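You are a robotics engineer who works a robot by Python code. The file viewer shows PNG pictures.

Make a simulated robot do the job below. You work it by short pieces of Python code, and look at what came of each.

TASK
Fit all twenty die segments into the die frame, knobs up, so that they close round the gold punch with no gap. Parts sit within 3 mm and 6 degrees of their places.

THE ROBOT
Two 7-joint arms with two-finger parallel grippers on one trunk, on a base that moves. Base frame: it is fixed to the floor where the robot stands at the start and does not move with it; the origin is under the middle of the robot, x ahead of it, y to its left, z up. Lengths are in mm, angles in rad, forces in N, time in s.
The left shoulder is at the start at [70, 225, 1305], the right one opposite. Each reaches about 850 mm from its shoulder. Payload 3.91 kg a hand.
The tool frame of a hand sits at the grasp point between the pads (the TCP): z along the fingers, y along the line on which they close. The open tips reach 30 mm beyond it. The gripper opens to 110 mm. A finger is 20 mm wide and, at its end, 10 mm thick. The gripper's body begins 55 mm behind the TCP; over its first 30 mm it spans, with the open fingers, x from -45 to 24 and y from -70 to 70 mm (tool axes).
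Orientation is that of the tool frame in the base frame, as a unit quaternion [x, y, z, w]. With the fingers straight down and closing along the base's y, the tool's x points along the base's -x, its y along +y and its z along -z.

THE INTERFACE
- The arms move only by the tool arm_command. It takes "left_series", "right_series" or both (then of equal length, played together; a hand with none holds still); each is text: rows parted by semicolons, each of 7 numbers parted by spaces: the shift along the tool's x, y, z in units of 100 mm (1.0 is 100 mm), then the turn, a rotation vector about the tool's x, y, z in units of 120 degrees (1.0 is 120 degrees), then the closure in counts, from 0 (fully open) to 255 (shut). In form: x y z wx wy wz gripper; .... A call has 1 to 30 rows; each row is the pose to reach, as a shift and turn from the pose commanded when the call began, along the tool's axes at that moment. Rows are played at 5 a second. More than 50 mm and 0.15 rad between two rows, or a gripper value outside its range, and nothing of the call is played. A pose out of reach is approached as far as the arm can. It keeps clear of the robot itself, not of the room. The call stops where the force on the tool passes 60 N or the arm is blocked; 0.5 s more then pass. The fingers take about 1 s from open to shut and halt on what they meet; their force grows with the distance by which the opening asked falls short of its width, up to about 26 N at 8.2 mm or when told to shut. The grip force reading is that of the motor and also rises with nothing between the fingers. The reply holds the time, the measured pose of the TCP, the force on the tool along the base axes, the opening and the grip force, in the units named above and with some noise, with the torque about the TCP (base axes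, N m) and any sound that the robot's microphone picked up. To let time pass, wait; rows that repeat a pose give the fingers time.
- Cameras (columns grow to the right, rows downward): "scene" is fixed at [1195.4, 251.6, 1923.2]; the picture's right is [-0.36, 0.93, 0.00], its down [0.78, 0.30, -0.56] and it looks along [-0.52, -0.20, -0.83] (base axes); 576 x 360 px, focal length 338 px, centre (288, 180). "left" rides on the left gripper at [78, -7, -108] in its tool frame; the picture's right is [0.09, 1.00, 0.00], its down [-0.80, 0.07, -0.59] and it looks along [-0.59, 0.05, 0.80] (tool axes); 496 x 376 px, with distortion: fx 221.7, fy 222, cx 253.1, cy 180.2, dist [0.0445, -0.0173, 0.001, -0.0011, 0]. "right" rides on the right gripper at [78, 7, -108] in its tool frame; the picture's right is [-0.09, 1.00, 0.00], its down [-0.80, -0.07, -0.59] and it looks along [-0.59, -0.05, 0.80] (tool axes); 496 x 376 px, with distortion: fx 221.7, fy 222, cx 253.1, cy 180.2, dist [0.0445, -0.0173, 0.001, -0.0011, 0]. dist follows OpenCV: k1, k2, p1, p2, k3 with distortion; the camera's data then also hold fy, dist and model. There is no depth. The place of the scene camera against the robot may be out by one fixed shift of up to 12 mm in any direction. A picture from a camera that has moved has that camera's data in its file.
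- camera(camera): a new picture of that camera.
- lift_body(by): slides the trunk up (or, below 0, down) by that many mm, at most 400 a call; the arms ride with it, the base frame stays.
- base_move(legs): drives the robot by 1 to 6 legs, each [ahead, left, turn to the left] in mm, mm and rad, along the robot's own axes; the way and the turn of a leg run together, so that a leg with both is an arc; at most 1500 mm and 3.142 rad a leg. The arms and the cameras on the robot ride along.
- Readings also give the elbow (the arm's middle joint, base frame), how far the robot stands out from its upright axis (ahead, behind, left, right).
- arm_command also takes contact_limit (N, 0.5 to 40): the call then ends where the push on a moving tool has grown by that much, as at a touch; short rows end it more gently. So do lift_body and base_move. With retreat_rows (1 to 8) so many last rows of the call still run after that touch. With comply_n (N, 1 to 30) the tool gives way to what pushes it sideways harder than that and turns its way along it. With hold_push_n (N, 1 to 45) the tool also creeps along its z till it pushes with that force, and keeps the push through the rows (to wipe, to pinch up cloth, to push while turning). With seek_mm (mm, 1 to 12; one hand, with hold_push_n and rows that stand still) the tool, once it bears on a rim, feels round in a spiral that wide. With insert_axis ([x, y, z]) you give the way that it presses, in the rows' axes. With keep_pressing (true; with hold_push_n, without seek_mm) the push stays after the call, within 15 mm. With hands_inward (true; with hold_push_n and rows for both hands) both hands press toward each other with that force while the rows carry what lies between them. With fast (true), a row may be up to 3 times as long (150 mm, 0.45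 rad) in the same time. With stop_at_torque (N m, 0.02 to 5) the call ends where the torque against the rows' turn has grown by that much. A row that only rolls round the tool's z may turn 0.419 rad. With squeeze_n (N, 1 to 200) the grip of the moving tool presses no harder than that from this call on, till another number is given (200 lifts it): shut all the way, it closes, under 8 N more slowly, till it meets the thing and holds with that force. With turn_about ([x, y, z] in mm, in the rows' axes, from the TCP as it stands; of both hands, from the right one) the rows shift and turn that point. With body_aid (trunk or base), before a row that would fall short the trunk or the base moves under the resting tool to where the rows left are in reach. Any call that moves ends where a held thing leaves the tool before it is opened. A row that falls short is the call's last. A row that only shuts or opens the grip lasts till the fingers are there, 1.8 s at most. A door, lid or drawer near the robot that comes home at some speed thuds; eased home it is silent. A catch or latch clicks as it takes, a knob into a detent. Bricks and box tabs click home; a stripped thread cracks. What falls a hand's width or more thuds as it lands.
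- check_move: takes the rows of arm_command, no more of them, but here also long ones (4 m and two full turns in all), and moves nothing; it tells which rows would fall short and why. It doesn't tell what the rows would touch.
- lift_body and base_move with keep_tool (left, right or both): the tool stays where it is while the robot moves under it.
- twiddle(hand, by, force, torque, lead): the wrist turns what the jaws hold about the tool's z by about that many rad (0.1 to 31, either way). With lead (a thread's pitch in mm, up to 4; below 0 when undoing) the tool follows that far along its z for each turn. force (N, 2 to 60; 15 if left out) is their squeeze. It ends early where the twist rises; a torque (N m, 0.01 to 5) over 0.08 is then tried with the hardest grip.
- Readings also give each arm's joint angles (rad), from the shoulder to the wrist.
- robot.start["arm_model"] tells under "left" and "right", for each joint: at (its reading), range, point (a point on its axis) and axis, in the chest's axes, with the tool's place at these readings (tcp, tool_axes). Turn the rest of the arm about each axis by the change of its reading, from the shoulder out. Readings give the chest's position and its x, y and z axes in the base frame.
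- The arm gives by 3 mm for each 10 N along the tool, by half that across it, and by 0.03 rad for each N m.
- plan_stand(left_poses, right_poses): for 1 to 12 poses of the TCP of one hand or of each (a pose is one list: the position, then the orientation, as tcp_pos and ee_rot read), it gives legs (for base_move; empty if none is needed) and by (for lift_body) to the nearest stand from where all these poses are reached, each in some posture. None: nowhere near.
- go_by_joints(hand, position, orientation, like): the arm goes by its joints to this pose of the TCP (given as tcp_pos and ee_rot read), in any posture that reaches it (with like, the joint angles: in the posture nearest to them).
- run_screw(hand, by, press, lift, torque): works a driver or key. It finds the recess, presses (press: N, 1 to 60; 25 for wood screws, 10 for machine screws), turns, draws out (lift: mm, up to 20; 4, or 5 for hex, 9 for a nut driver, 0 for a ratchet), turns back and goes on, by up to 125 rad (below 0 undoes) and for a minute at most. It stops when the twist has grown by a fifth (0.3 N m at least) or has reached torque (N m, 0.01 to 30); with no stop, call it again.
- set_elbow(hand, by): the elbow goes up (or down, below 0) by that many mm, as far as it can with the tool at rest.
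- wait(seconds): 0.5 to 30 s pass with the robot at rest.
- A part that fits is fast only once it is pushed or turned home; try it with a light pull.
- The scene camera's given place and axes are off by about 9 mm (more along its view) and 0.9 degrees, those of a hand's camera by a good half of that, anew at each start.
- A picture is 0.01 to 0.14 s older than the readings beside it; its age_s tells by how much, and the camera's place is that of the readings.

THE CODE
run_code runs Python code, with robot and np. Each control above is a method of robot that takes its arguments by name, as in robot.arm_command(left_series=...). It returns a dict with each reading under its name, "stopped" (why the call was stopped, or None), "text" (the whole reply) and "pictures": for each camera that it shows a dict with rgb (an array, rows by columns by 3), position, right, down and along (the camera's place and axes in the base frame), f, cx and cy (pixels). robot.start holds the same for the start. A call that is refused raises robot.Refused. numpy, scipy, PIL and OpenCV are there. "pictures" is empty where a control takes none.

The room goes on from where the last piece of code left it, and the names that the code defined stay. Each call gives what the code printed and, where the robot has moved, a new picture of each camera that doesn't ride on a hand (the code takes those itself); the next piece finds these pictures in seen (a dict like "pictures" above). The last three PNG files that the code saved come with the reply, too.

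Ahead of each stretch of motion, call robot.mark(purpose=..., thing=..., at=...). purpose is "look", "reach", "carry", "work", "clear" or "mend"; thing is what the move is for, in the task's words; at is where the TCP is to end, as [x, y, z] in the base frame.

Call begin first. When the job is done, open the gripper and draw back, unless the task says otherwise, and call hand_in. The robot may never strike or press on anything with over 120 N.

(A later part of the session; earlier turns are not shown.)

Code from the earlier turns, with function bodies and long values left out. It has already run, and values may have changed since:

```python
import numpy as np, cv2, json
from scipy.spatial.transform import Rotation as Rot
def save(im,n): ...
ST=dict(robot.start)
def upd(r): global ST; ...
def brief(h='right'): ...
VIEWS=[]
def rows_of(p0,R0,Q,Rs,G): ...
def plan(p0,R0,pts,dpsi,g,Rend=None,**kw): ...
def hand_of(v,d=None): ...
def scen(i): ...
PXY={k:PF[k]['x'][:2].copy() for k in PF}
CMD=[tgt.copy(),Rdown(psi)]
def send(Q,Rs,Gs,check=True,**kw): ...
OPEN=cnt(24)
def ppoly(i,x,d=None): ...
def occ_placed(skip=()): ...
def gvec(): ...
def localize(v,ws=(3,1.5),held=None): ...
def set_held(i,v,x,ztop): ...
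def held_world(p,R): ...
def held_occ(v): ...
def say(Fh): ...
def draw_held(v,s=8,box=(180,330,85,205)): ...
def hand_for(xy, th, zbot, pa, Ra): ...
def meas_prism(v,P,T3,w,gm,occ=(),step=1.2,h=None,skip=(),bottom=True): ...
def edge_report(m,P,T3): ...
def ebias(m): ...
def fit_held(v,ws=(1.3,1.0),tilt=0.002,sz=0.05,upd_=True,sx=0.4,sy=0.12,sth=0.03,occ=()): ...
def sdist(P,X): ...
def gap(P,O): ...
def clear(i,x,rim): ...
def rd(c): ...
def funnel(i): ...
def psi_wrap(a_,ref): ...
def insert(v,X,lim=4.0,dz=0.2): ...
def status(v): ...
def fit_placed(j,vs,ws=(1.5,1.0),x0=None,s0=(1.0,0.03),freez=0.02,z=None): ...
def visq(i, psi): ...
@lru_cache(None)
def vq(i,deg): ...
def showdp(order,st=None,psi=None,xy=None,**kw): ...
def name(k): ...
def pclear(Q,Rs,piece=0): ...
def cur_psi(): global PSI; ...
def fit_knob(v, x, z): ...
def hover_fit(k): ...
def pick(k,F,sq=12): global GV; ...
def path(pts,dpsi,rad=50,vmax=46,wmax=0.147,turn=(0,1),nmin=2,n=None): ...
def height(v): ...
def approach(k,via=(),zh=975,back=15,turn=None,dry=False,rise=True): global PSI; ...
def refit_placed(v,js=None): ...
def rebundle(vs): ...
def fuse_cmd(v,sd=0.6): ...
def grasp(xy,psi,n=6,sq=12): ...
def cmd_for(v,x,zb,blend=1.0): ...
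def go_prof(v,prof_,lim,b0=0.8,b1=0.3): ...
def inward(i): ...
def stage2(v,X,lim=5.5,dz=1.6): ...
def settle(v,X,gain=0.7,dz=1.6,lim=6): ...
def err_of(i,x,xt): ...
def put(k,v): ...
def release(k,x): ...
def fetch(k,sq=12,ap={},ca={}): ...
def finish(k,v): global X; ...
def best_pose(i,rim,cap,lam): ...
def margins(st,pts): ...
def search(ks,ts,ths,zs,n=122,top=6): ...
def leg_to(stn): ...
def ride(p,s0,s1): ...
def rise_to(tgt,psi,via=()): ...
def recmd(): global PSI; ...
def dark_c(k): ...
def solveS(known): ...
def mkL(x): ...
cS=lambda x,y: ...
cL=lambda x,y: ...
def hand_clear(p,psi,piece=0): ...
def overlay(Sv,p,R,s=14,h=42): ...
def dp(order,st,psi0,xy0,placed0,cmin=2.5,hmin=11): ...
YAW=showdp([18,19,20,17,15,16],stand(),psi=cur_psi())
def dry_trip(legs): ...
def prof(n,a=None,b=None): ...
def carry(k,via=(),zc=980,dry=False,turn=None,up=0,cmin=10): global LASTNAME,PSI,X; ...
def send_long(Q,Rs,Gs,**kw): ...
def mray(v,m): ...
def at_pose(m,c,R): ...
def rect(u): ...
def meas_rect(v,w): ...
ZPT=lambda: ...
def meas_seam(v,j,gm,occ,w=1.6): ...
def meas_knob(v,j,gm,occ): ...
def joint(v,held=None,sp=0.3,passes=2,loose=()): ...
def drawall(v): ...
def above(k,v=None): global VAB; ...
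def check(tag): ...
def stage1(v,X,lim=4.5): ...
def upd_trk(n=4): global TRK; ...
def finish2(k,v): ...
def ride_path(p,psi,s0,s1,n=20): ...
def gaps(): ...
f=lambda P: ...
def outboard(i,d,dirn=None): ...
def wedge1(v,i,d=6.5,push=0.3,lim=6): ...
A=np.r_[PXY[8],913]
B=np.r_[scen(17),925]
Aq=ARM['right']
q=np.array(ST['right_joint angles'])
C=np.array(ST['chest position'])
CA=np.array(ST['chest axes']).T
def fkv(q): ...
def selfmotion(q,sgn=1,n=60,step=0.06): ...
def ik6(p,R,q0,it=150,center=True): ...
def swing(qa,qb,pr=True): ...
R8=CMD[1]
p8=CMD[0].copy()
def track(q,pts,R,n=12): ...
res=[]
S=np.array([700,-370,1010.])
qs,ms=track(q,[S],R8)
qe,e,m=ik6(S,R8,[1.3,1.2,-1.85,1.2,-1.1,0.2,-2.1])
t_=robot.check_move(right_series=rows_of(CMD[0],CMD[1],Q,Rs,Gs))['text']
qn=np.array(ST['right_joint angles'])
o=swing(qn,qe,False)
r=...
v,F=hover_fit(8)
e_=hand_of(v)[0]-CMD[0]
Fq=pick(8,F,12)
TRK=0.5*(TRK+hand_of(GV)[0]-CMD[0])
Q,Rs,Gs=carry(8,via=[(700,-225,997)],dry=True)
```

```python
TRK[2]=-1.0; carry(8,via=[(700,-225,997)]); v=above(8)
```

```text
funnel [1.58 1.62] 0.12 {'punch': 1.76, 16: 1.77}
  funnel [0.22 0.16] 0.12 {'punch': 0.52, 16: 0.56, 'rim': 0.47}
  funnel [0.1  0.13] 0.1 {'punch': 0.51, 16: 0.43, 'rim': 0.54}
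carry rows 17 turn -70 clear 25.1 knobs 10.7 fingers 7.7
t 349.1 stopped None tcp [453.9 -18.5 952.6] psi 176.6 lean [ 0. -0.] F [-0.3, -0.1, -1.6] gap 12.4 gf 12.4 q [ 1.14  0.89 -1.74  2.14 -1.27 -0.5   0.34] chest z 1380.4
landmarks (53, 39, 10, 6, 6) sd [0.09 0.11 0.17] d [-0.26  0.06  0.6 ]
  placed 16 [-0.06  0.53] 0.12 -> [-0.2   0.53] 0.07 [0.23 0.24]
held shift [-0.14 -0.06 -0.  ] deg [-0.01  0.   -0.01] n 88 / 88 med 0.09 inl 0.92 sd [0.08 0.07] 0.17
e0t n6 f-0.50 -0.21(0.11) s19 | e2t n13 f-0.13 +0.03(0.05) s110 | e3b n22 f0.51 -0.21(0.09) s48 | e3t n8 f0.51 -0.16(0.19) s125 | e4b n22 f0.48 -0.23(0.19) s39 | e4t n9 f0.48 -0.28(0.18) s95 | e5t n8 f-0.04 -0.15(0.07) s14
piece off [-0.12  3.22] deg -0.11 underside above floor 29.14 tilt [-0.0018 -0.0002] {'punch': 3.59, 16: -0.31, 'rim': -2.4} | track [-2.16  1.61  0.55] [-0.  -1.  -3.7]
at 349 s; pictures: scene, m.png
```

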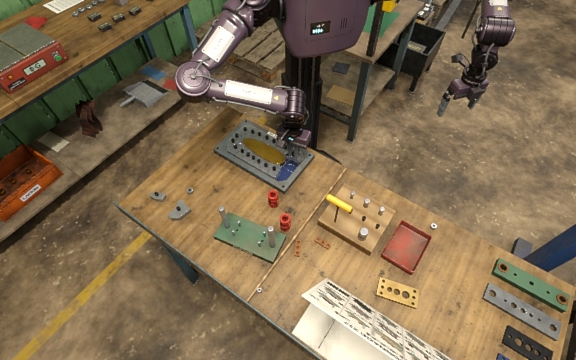

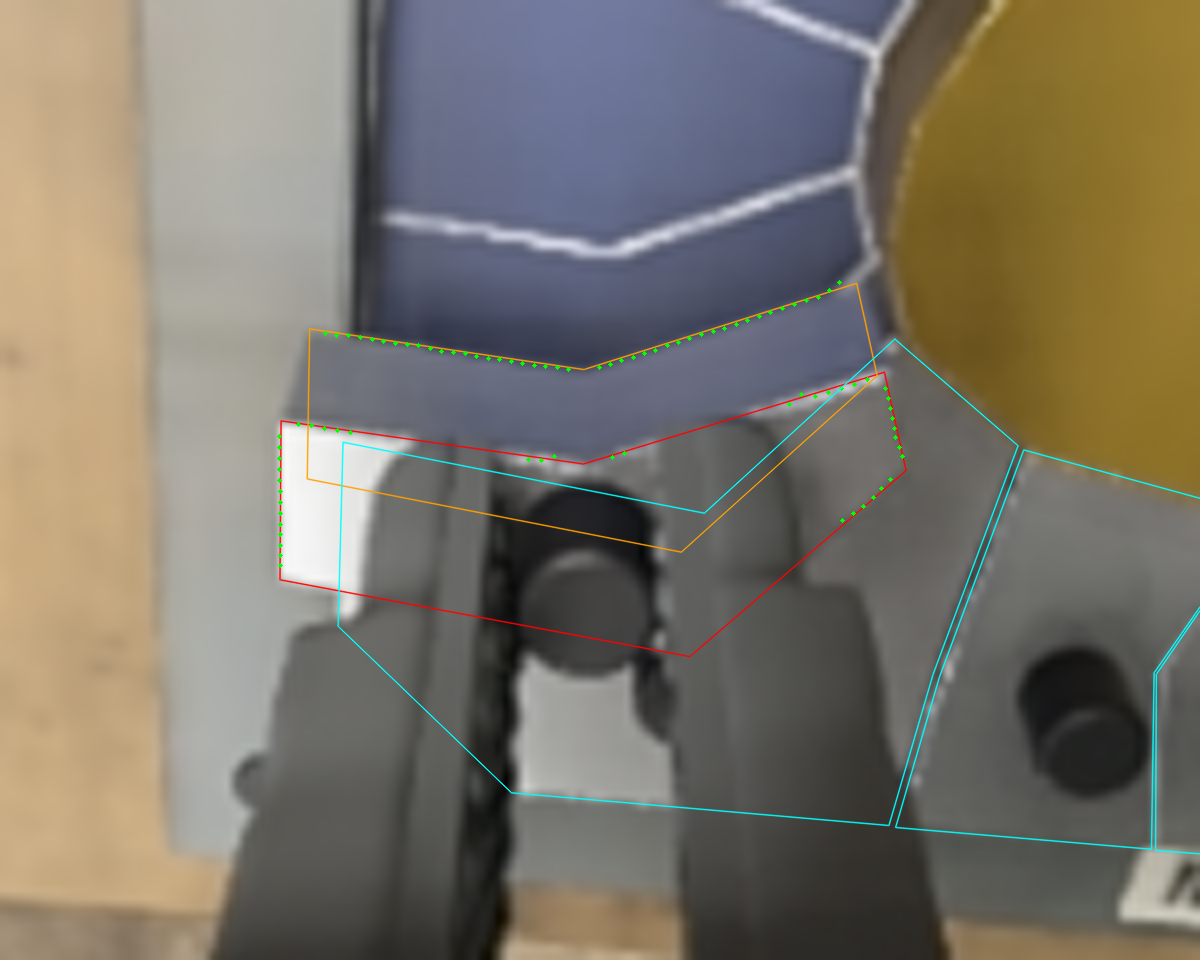

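```python
TRK=np.array([-1.6,1.1,0.0]); X=funnel(17); X=(X[0]+[0.8,0.2,0],X[1]+[0.15,0,0],X[2]+[-0.3,0,0])
r=stage1(v,X); print(r['stopped']); v,x=check('mid17'); save(draw_held(v),'m.png'); assert not r['stopped']
upd_trk(); v=finish2(8,v); print(gaps())
```

```text
funnel [1.45 1.57] 0.07 {'punch': 1.73, 16: 1.78}
  funnel [0.11 0.17] 0.07 {'punch': 0.55, 16: 0.6, 'rim': 0.5}
  funnel [0.06 0.12] 0.06 {'punch': 0.51, 16: 0.52, 'rim': 0.56}
None
mid17 F [0.5, 0.5, -1.2] landmarks (57, 32, 10, 5, 2) [0.09 0.1  0.15]
piece off [1.44 0.23] deg 0.12 underside above floor 13.26 tilt [-0.0017 -0.0025] {'punch': 0.41, 16: 1.68, 'rim': 0.09} | track [-0.52  1.18 -0.13] [ 2.2 -0.9 -2.8]
mean track [-1.34  1.39  0.21]
STOPPED stopped in row 7 (right hand): the force on the tool changed by as much as was asked; the commanded pose now lies on the row's line, as far along as the tool got
stop stopped in row 7 (right hand): the force on the tool changed by as much as was asked; the commanded pose now lies on the row's line, as far along as the tool got
in17 F [-0.4, 0.9, -1.9] landmarks (57, 31, 7, 2, 2) [0.08 0.08 0.16]
piece off [0.67 0.17] deg 0.09 underside above floor -1.03 tilt [-0.0017 -0.0018] {'punch': 0.47, 16: 1.04, 'rim': 0.35} | track [-0.02  1.37 -0.79] [ 1.6 -0.9 -2.2]
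set17 F [0.5, 1.5, -1.1] landmarks (57, 30, 7, 2, 2) [0.07 0.08 0.15]
piece off [-0.45 -0.  ] deg 0.13 underside above floor -0.88 tilt [-0.0037 -0.0017] {'punch': 0.46, 16: 0.05, 'rim': 0.8} | track [-0.57  1.24 -0.06] [ 1.4 -2.9 -1. ]
held shift [0.21 0.01 0.  ] deg [-0.02 -0.05  0.02] n 88 / 88 med 0.24 inl 0.84 sd [0.08 0.07] 0.18
released gap 18.4 F [1.9, -0.3, 0.7] track [-0.54  1.12 -0.53]
  placed 17 was [-0.45 -0.  ] 0.13 seen [-0.38 -0.11] -0.04 sd [0.11 0.14] 0.23 n 31
mean track [-0.82  1.35 -0.11]
{(0, 1): 1.46, (1, 2): 0.75, (2, 3): 0.03, (3, 4): 0.19, (4, 5): -0.37, (5, 6): 1.39, (6, 7): -0.36, (7, 8): 0.45, (8, 9): 1.44, (9, 10): 0.28, (10, 11): 0.16, (11, 12): 0.5, (12, 13): 0.15, (13, 14): 1.1, (14, 15): 0.16, (15, 16): 0.76, (16, 17): -0.0}
at 356 s; pictures: scene, m.png, s.png
```

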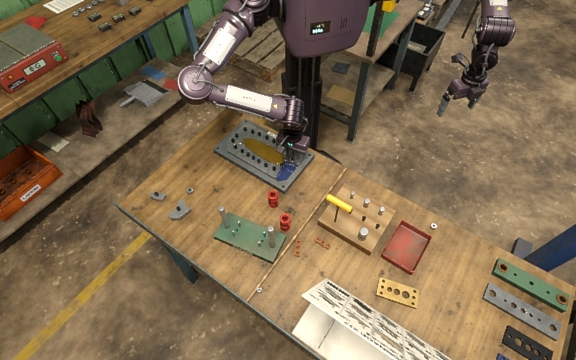

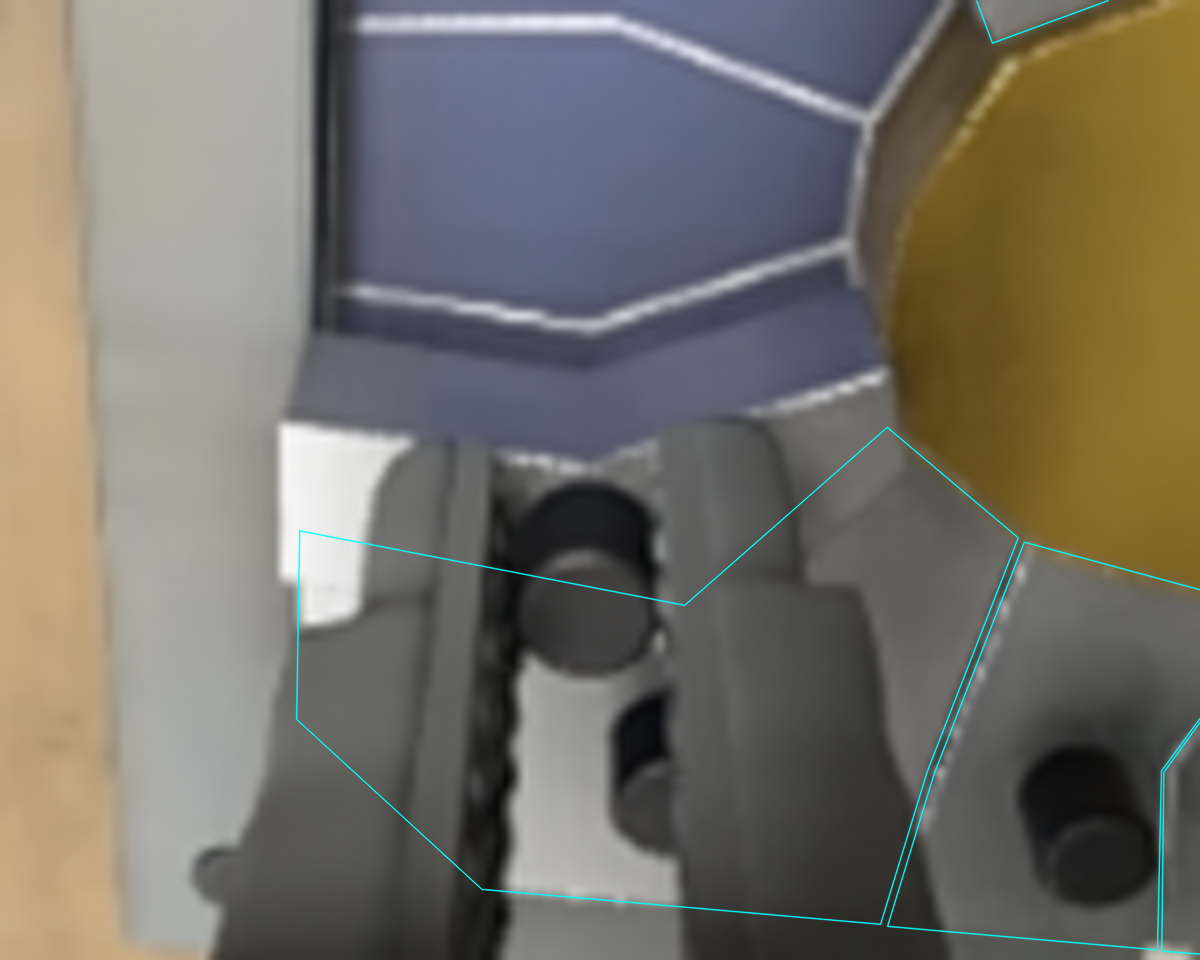

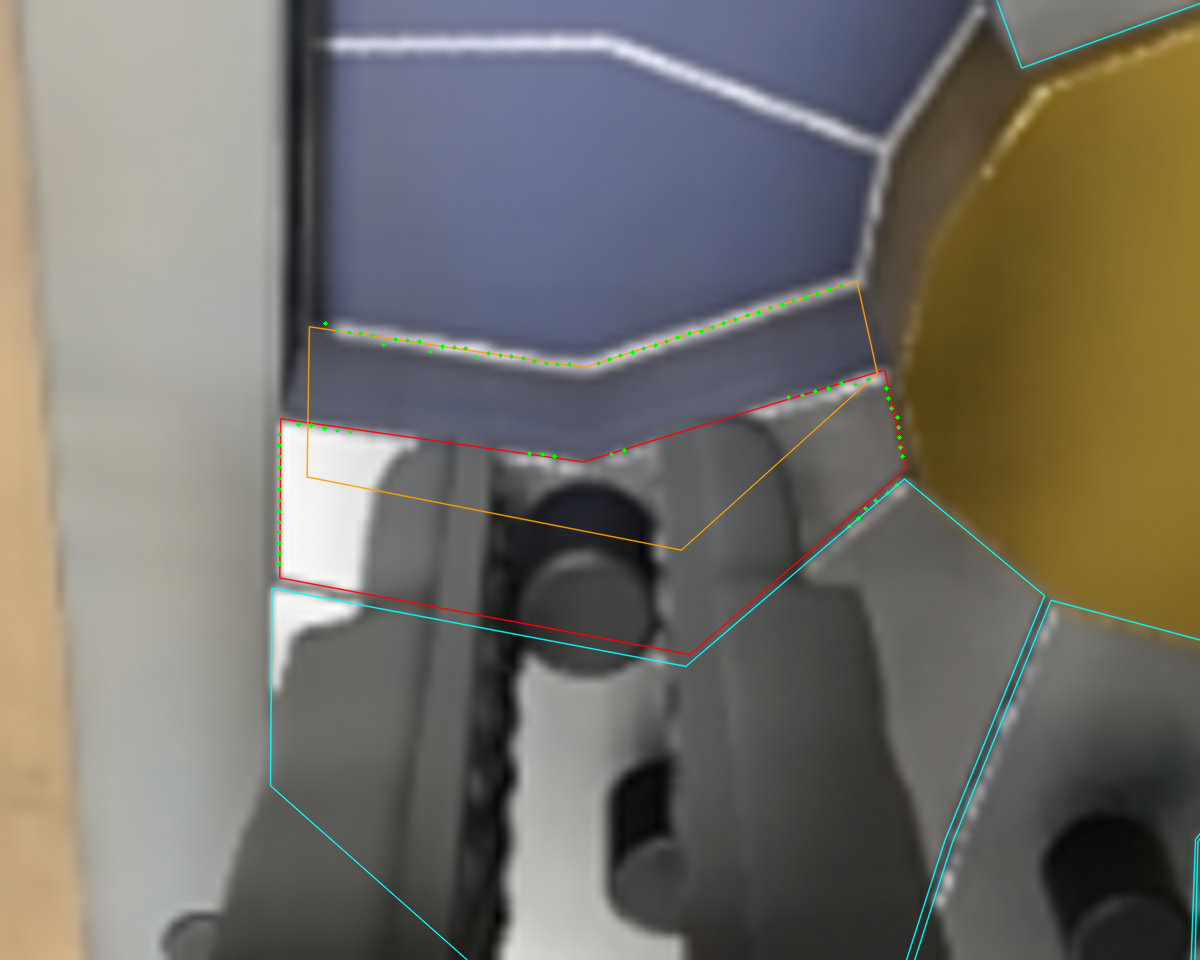

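```python
ZG=913.7; A=np.r_[PXY[4],914]; B=np.r_[scen(18),925]
t_=dry_trip([([CMD[0]+[0,0,58],A+[0,0,61],A],YAW[4][0]-cur_psi(),15),([A+[0,0,66],np.r_[scen(18),980],B],np.radians(-20),15)]); print(t_); assert 'every row' in t_
TRK=np.array([-0.7,0.9,-0.3]); v=fetch(4)
```

```text
every row is in reach
approach rows 18 clear 100.7 turn 8
t 360.4 stopped None tcp [ 742.3 -430.   974.6] psi -174.8 lean [0. 0.] F [0.0, -0.1, 0.3] gap 24.5 gf 0.0 q [ 1.    1.62 -1.56  1.22 -1.04  0.22 -1.36] chest z 1377.4
hover fit 4 [ 756.7 -429.5] moved [-0.3 -0.5] turn -18.6 inset 0.35 inl 0.80 (flipped 0.25) n 64 knob [-0.04 -0.28] 19 loc None
t 363.6 stopped None tcp [ 759.  -428.8  914. ] psi -174.8 lean [0. 0.] F [-0.7, -0.5, 0.5] gap 12.8 gf 8.3 q [ 0.89  1.44 -1.61  1.   -0.9   0.29 -1.35] chest z 1377.4
held shift [-0.16  0.02 -0.  ] deg [-0.    0.06  0.17] n 91 / 91 med 0.22 inl 0.93 sd [0.08 0.09] 0.2
e0t n1 f-0.59 +0.24(0.00) s17 | e2t n5 f-0.20 +0.15(0.06) s41 | e3b n21 f0.45 -0.36(0.08) s35 | e3t n21 f0.45 +0.06(0.20) s84 | e4b n21 f0.45 -0.38(0.07) s32 | e4t n13 f0.45 -0.04(0.14) s37 | e5t n9 f-0.14 +0.18(0.02) s32
in hand [-1.92  0.17 36.73] before [-1.77  0.29 36.73] loc None track [ 1.05  1.39 -0.41]
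  funnel [1.39 1.15] -0.04 {'punch': 1.83, 17: 1.91}
  funnel [0.12 0.12] -0.0 {'punch': 0.54, 17: 0.99, 'rim': 0.55}
  funnel [0.03 0.08] -0.0 {'punch': 0.49, 17: 0.92, 'rim': 0.61}
carry rows 18 turn -19 clear 82.4 knobs 2.6 fingers 5.5
t 368.3 stopped None tcp [478.4 -23.3 954.3] psi 166.4 lean [-0.0022 -0.0018] F [0.0, 0.3, -2.6] gap 12.7 gf 12.8 q [ 1.14  0.95 -1.7   2.11 -1.27 -0.45  0.42] chest z 1377.5
landmarks (38, 24, 10, 6, 7) sd [0.11 0.11 0.16] d [-0.05  0.67  0.15]
held shift [-0.07 -0.02  0.  ] deg [0.02 0.04 0.11] n 90 / 91 med 0.17 inl 0.86 sd [0.08 0.07] 0.2
e0t n1 f-0.59 -0.33(0.00) s17 | e2t n5 f-0.20 -0.06(0.03) s82 | e3b n21 f0.45 -0.33(0.09) s27 | e3t n21 f0.45 +0.05(0.19) s83 | e4b n20 f0.45 -0.38(0.10) s34 | e4t n13 f0.45 -0.14(0.17) s46 | e5t n9 f-0.14 -0.27(0.20) s35
piece off [2.05 0.74] deg 0.16 underside above floor 28.24 tilt [ 0.0043 -0.001 ] {'punch': 1.58, 17: 2.6, 'rim': -0.57} | track [0.16 0.48 0.35] [-0.4  3.4  1.6]
at 368 s; pictures: scene, h.png, g.png, m.png
```

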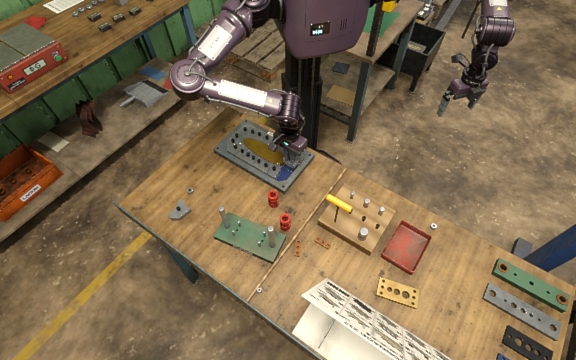

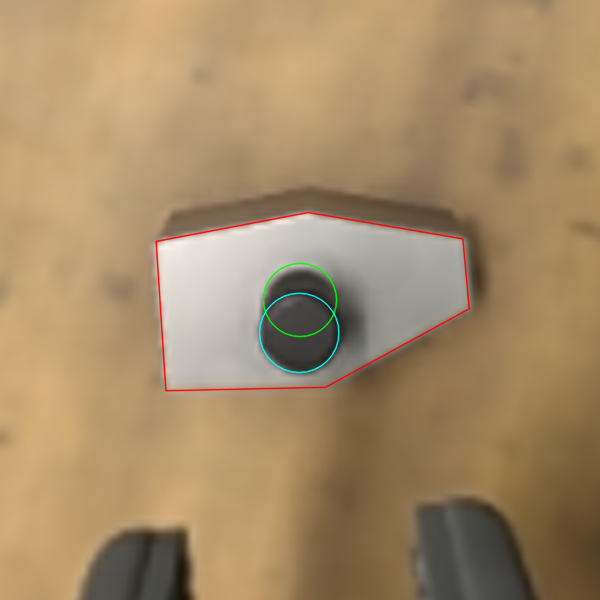

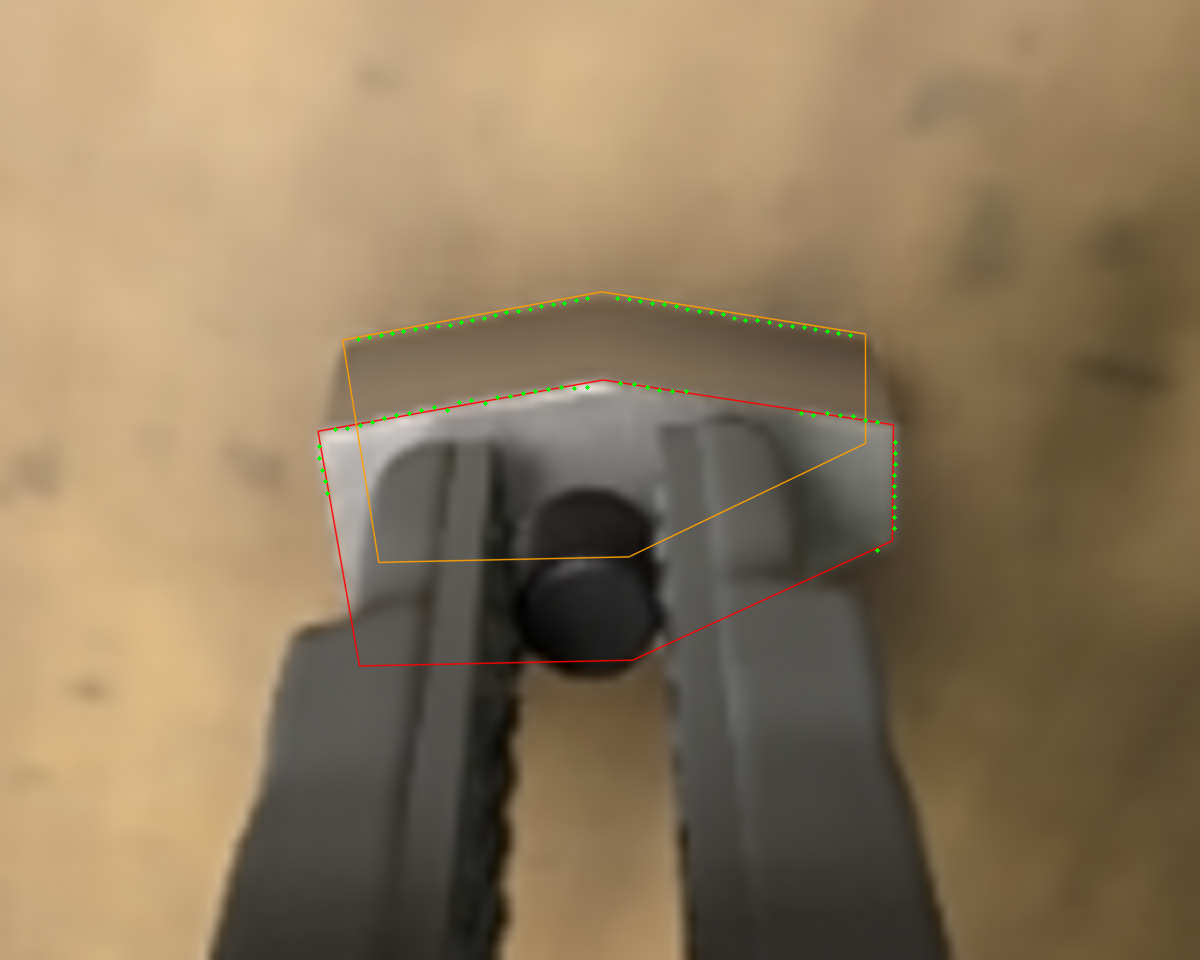

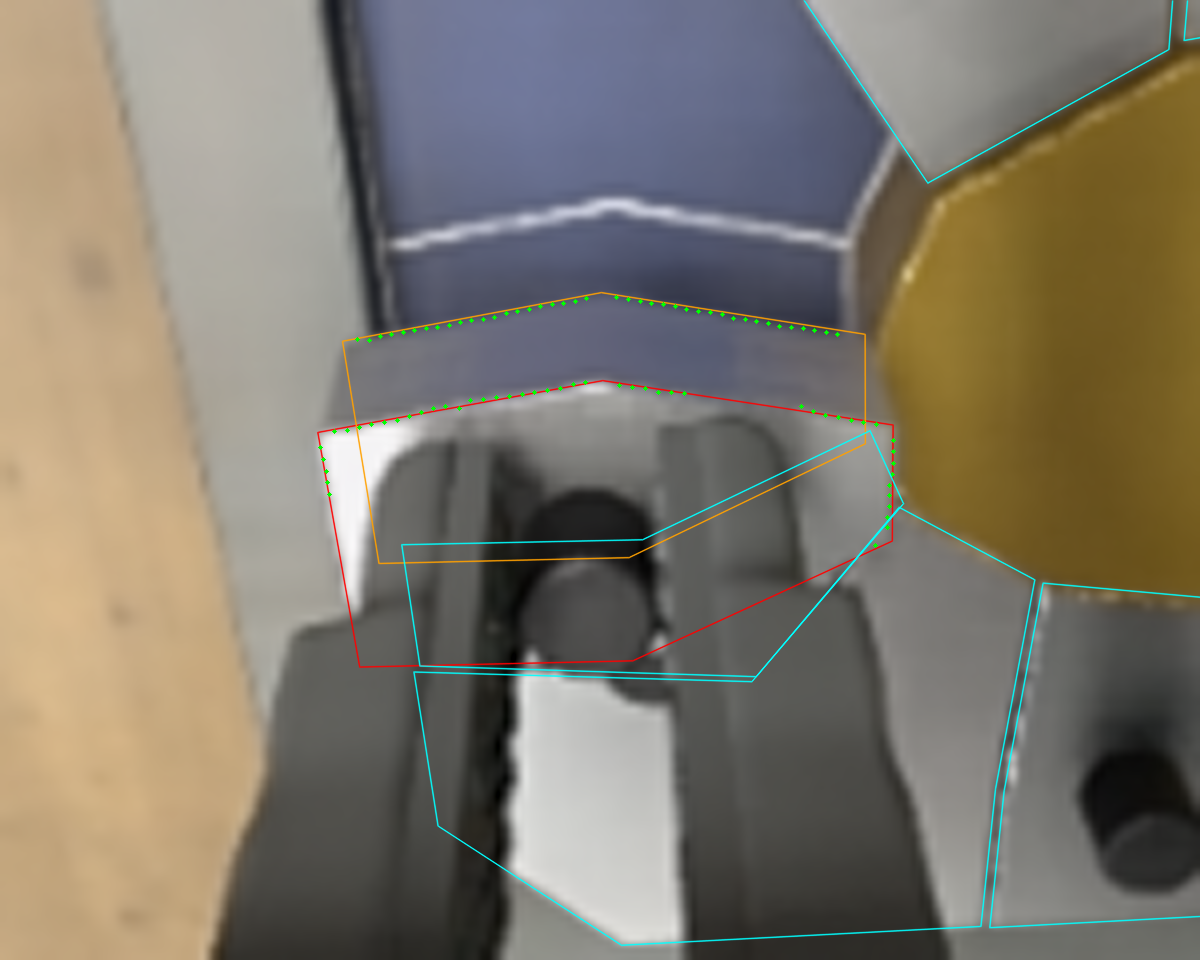

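```python
TRK=np.array([-0.2,0.9,0.0]); X=funnel(18); X=(X[0],X[1]+[-0.1,0.05,0],X[2]+[-0.6,0.15,0])
r=stage1(v,X); print(r['stopped']); v,x=check('mid18'); save(draw_held(v),'m.png'); assert not r['stopped']
upd_trk(2); v=finish2(4,v); print(gaps()); funnel(19)
```

```text
funnel [1.39 1.15] -0.04 {'punch': 1.83, 17: 1.91}
  funnel [0.12 0.12] -0.0 {'punch': 0.54, 17: 0.99, 'rim': 0.55}
  funnel [0.03 0.08] -0.0 {'punch': 0.49, 17: 0.92, 'rim': 0.61}
None
mid18 F [-0.4, -0.1, -2.1] landmarks (50, 25, 9, 3, 2) [0.1  0.1  0.16]
piece off [ 0.42 -0.03] deg -0.29 underside above floor 13.20 tilt [0.004  0.0016] {'punch': 0.43, 17: 1.3, 'rim': 0.55} | track [ 0.26  0.7  -0.22] [-3.   3.1 -3.5]
mean track [-0.04  0.95 -0.18]
stop None
in18 F [0.4, -0.8, -0.6] landmarks (29, 24, 9, 3, 1) [0.19 0.1  0.15]
piece off [-1.   0.4] deg 0.27 underside above floor -0.29 tilt [-0.0027 -0.0007] {'punch': 0.54, 17: -0.27, 'rim': 0.52} | track [-0.6   0.94  1.12] [-0.8 -3.5  1.3]
held shift [0.29 0.01 0.01] deg [-0.04 -0.09 -0.06] n 92 / 92 med 0.36 inl 0.63 sd [0.08 0.07] 0.19
released gap 18.5 F [0.3, -0.8, -0.9] track [0.02 0.5  0.98]
  placed 18 was [-1.   0.4] 0.27 seen [-0.75  0.5 ] 0.53 sd [0.14 0.32] 0.31 n 24
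mean track [-0.21  0.98  0.05]
{(0, 1): 1.33, (1, 2): 0.71, (2, 3): 0.05, (3, 4): 0.18, (4, 5): -0.34, (5, 6): 1.39, (6, 7): -0.36, (7, 8): 0.45, (8, 9): 1.44, (9, 10): 0.14, (10, 11): 0.3, (11, 12): 0.58, (12, 13): -0.02, (13, 14): 1.02, (14, 15): 0.1, (15, 16): 1.0, (16, 17): -0.12, (17, 18): -0.16}
  funnel [1.83 2.36] -0.29 {'punch': 3.41, 18: 1.62, 0: 1.6}
  funnel [-0.32  0.44] -0.0 {'punch': 0.54, 18: 0.78, 0: 0.34, 'rim': 0.36}
  funnel [-0.06  0.25] -0.19 {'punch': 0.57, 18: 0.99, 0: 0.19, 'rim': 0.38}
at 373 s; pictures: scene, m.png, s.png
```

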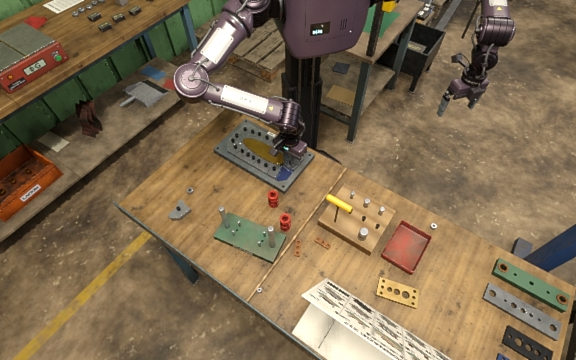

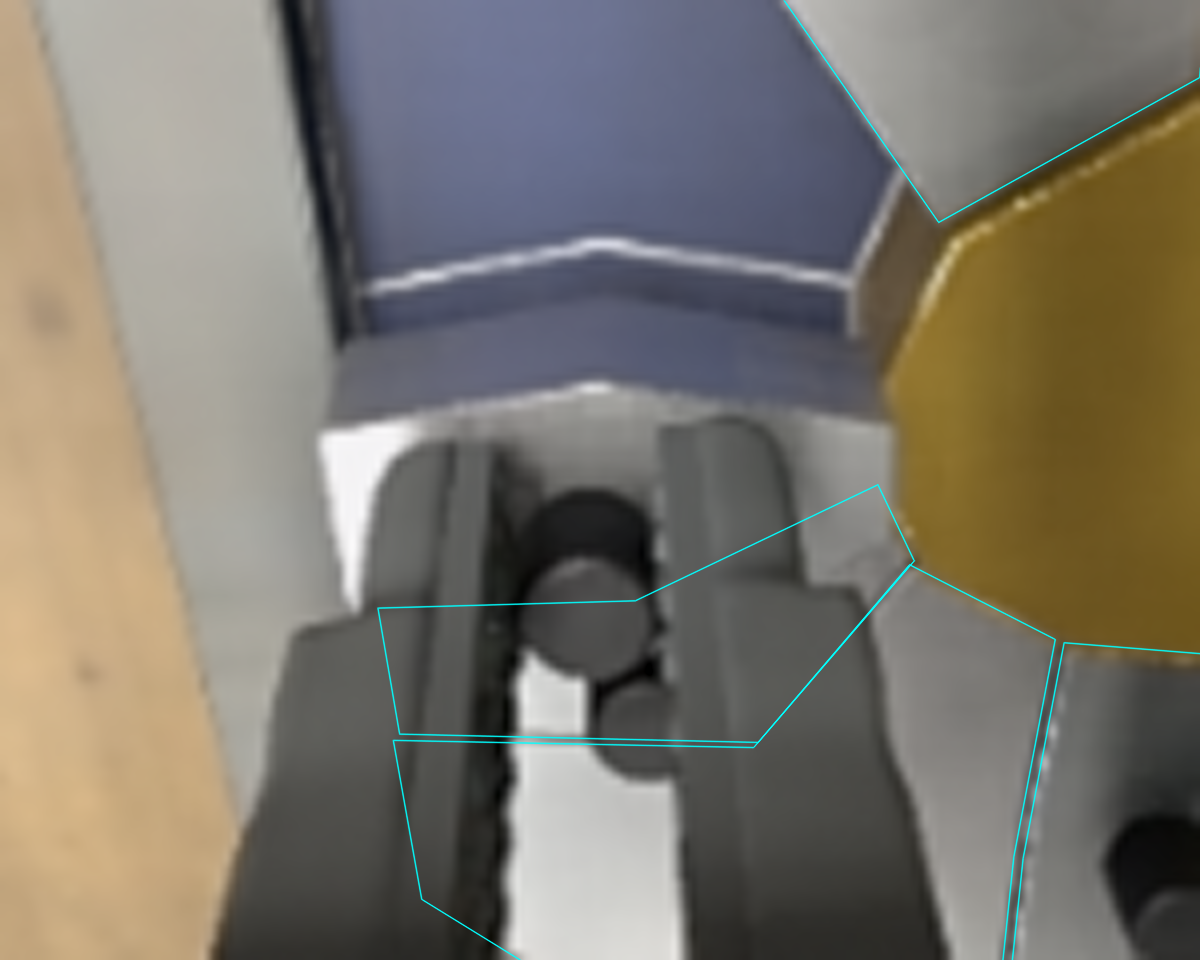

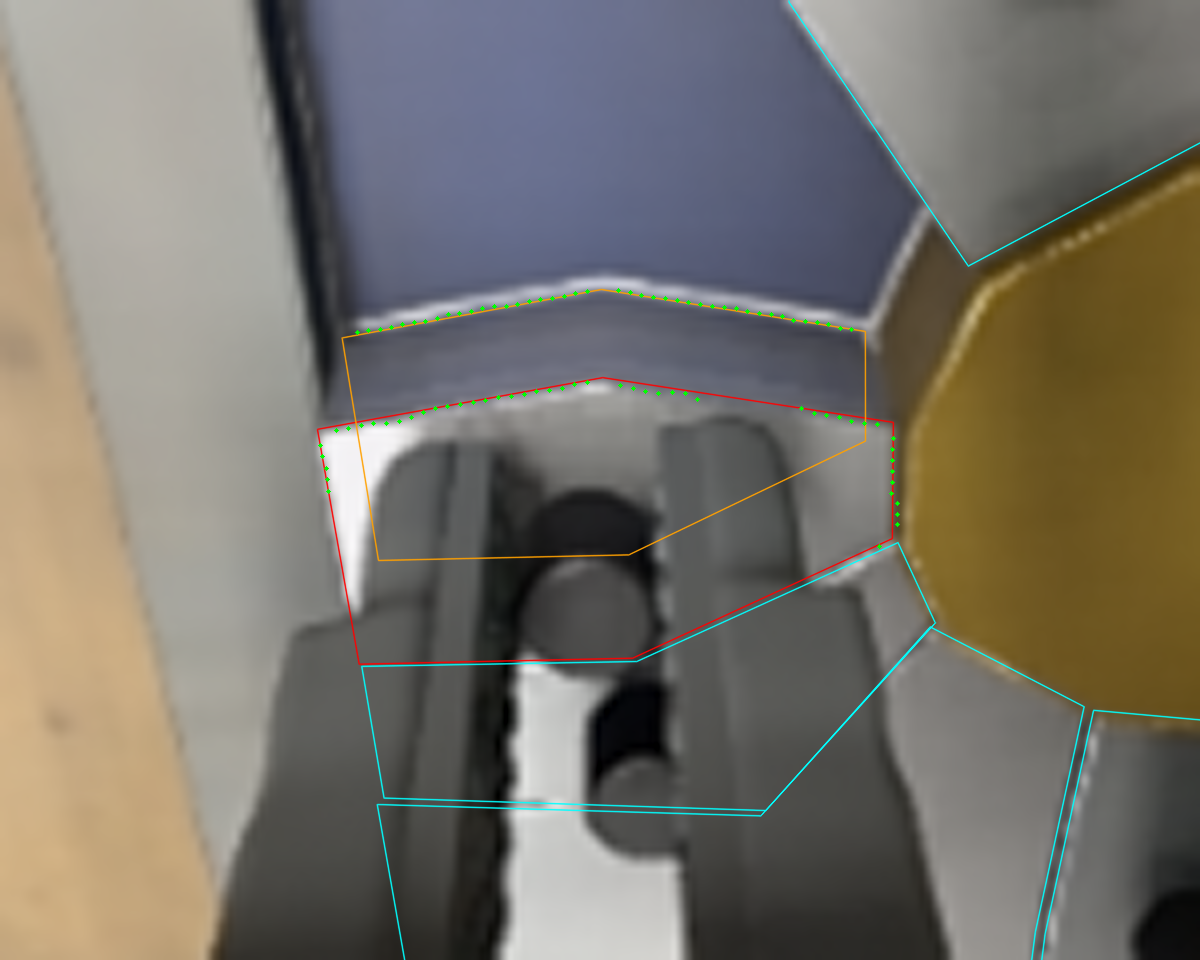

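```python
A=np.r_[PXY[5],914]; B=np.r_[scen(19),925]
t_=dry_trip([([CMD[0]+[0,0,58],A+[0,0,61],A],YAW[5][0]-cur_psi(),15),([A+[0,0,66],np.r_[scen(19),980],B],np.radians(8),15)]); print(t_); assert 'every row' in t_
TRK=np.array([0.1,1.0,0.0]); v=fetch(5,sq=16)
```

```text
every row is in reach
approach rows 16 clear 53.2 turn -46
t 377.2 stopped None tcp [ 773.9 -309.5  975.8] psi 120.3 lean [-0.0062  0.0013] F [0.3, -0.4, 0.4] gap 24.2 gf 0.1 q [ 1.16  1.42 -1.58  1.24 -1.16  0.08 -0.04] chest z 1380.1
hover fit 5 [ 782.1 -323.9] moved [-0.7 -0.6] turn 8.2 inset 0.27 inl 0.98 (flipped 0.22) n 109 knob [-0.06 -0.25] 19 loc None
t 379.7 stopped None tcp [ 782.4 -324.6  914.2] psi 120.0 lean [-0.0025  0.0037] F [0.4, -1.0, 0.3] gap 12.4 gf 14.5 q [ 1.03  1.31 -1.62  1.05 -1.    0.16 -0.08] chest z 1380.1
held shift [-0.51  0.15  0.03] deg [-0.04 -0.05 -0.08] n 166 / 170 med 0.17 inl 0.85 sd [0.09 0.07] 0.1
e0t n12 f-0.66 -0.22(0.05) s109 | e1t n4 f-0.55 -0.20(0.02) s44 | e2t n11 f-0.54 -0.12(0.03) s57 | e3t n25 f-0.18 -0.31(0.21) s43 | e5b n32 f0.30 -0.24(0.05) s18 | e5t n32 f0.30 -0.21(0.18) s43 | e6b n20 f0.43 -0.26(0.07) s12 | e6t n19 f0.43 -0.24(0.06) s129 | e7t n11 f-0.10 -0.08(0.05) s134
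in hand [-0.79  0.3  37.42] before [-0.28  0.36 37.39] loc None track [0.58 0.79 0.25]
  funnel [1.83 2.36] -0.29 {'punch': 3.41, 18: 1.62, 0: 1.6}
  funnel [-0.32  0.44] -0.0 {'punch': 0.54, 18: 0.78, 0: 0.34, 'rim': 0.36}
  funnel [-0.06  0.25] -0.19 {'punch': 0.57, 18: 0.99, 0: 0.19, 'rim': 0.38}
carry rows 16 turn 8 clear 45.1 knobs 10.5 fingers 15.6
t 383.7 stopped None tcp [517.6 -34.  953.7] psi 127.9 lean [-0.      0.0045] F [-0.5, -0.1, -4.4] gap 12.4 gf 14.6 q [ 1.17  1.03 -1.68  2.06 -1.25 -0.4   0.97] chest z 1374.8
few frame points
landmarks (2, 52, 9, 7, 6) sd [0.12 0.14 0.17] d [ 0.03  1.16 -0.71]
  placed 0 [-0.16  0.63] -0.29 -> [-0.4   0.43] -0.44 [0.17 0.13]
  placed 16 [-0.23  0.63] 0.18 -> [-0.34  0.19] 0.03 [0.17 0.18]
  placed 18 [-0.75  0.5 ] 0.53 -> [-0.83  0.49] 0.52 [0.29 0.3 ]
held shift [ 0.   -0.02  0.02] deg [-0.08 -0.05 -0.03] n 191 / 194 med 0.25 inl 0.80 sd [0.06 0.06] 0.09
e0t n11 f-0.67 -0.10(0.23) s71 | e1t n4 f-0.55 -0.22(0.04) s28 | e2t n11 f-0.54 -0.16(0.10) s28 | e3t n25 f-0.18 -0.42(0.12) s29 | e4b n12 f0.13 +0.14(0.17) s59 | e4t n12 f0.13 -0.12(0.08) s116 | e5b n33 f0.30 -0.17(0.06) s58 | e5t n31 f0.30 -0.37(0.07) s86 | e6b n22 f0.44 -0.16(0.07) s56 | e6t n19 f0.44 -0.36(0.05) s133 | e7t n11 f-0.10 -0.07(0.19) s44
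piece off [1.03 2.54] deg -0.35 underside above floor 27.12 tilt [-0.0024  0.0024] {'punch': 3.06, 18: 0.86, 0: 2.13, 'rim': -2.21} | track [-0.68  1.05 -0.45] [ 3.1  0.9 -0.7]
at 384 s; pictures: scene, h.png, g.png, m.png
```

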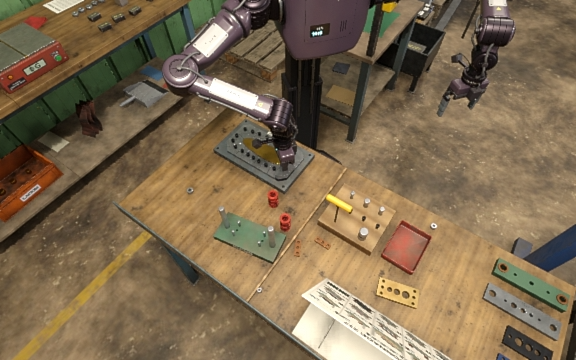

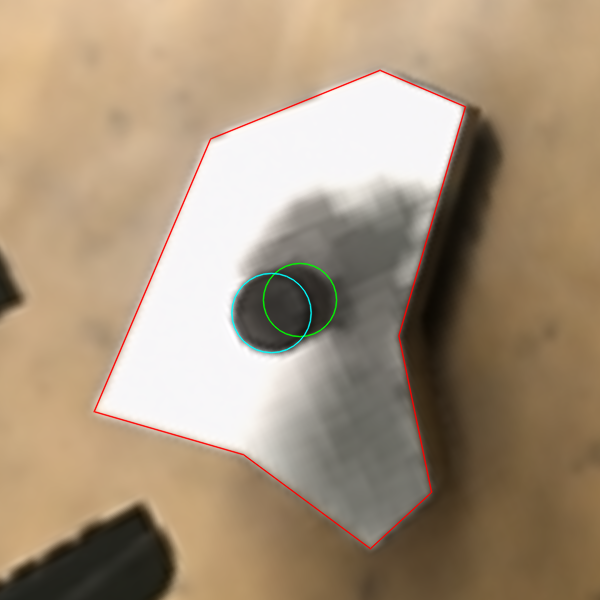

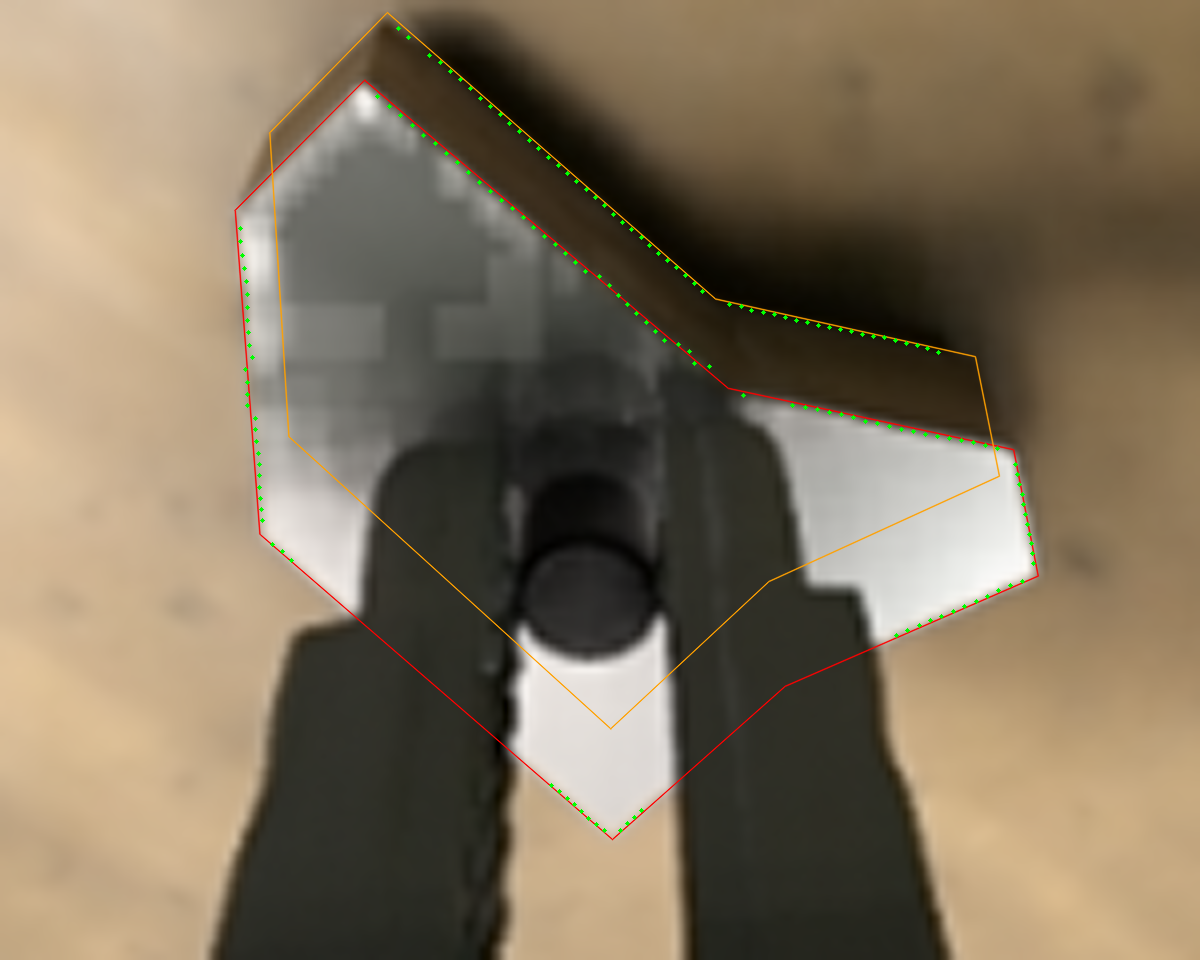

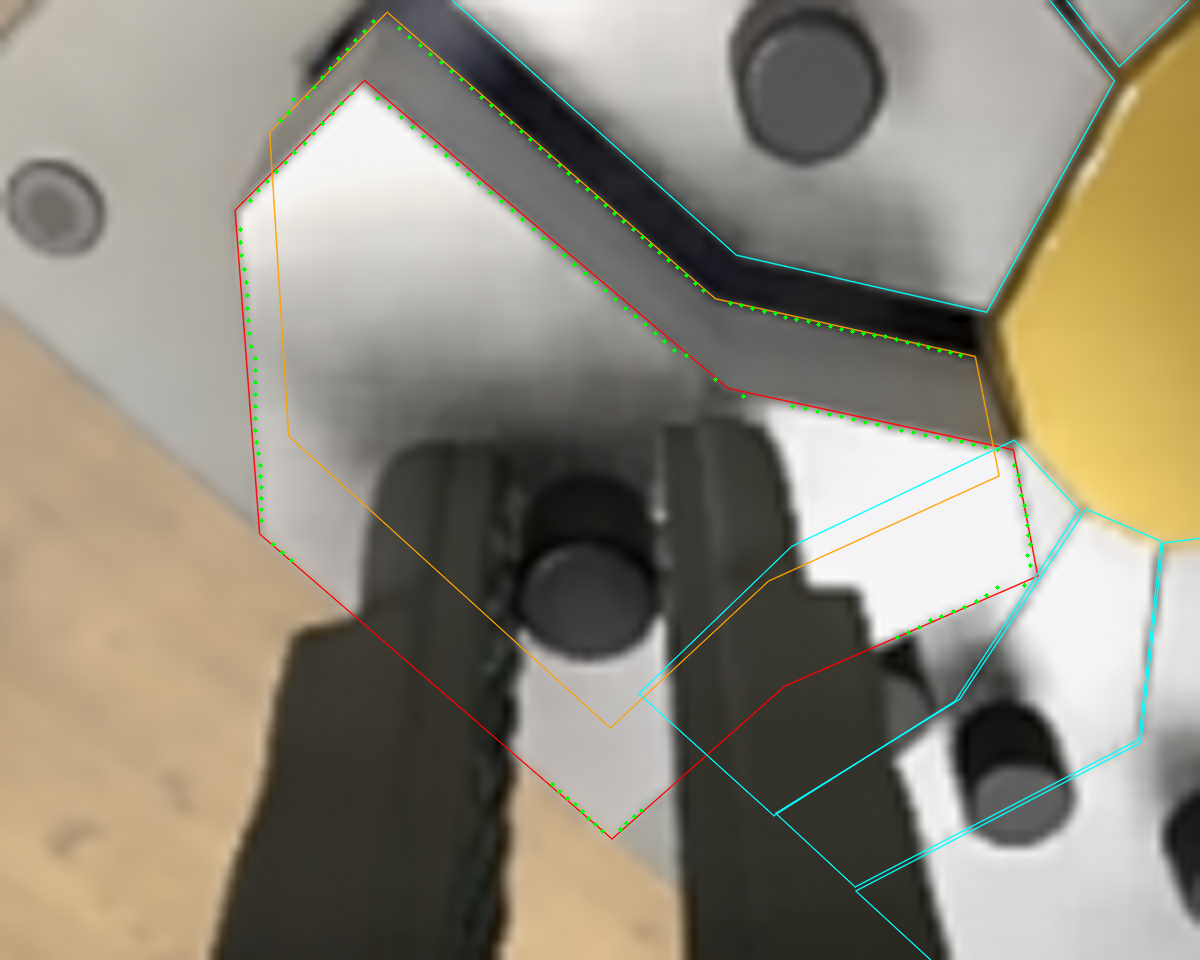

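```python
TRK=np.array([-0.2,1.0,-0.1]); X=funnel(19); u=np.r_[-0.62,-0.785,0]; xa=outboard(19,4.3,u); xd=X[1]+0.3*u; print(rd(clear(19,xd,True))); h=height(v)
r=go_prof(v,[(h-0.7,xa),(25.0,xa),(23,xa),(20.6,xa),(18.2,xa),(16.3,xa),(15.2,(xa+xd)/2),(14.4,xd),(13.8,xd)],6,0.8,0.3)
print(r['stopped']); v,x=check('mid19'); Fq=fit_held(v,upd_=False,sx=0.4,sy=0.1,sth=0.01); say(Fq); save(draw_held(v),'m.png')
```

```text
funnel [1.79 2.21] -0.44 {'punch': 3.29, 18: 1.63, 0: 1.62}
  funnel [-0.37  0.4 ] -0.06 {'punch': 0.48, 18: 0.79, 0: 0.4, 'rim': 0.38}
  funnel [-0.1   0.21] -0.24 {'punch': 0.52, 18: 1.02, 0: 0.23, 'rim': 0.4}
  out 4.3 [2.89 3.2 ] -0.4 {'punch': 4.74, 18: 2.17, 0: 2.15, 'rim': -3.53}
{'punch': 0.18, 18: 0.74, 0: 0.24, 'rim': 0.65}
None
few frame points
mid19 F [-0.2, -0.5, -5.0] landmarks (0, 48, 9, 5, 5) [0.12 0.13 0.16]
piece off [-0.17 -0.43] deg -0.04 underside above floor 13.48 tilt [-0.0042  0.0075] {'punch': -0.04, 18: 1.35, 0: -0.46, 'rim': 0.75} | track [-0.03  0.61 -0.53] [-2.  -0.8 -0.4]
held shift [0.06 0.06 0.01] deg [-0.14 -0.01 -0.17] n 166 / 194 med 0.36 inl 0.59 sd [0.06 0.06] 0.1
at 386 s; pictures: scene, m.png
```

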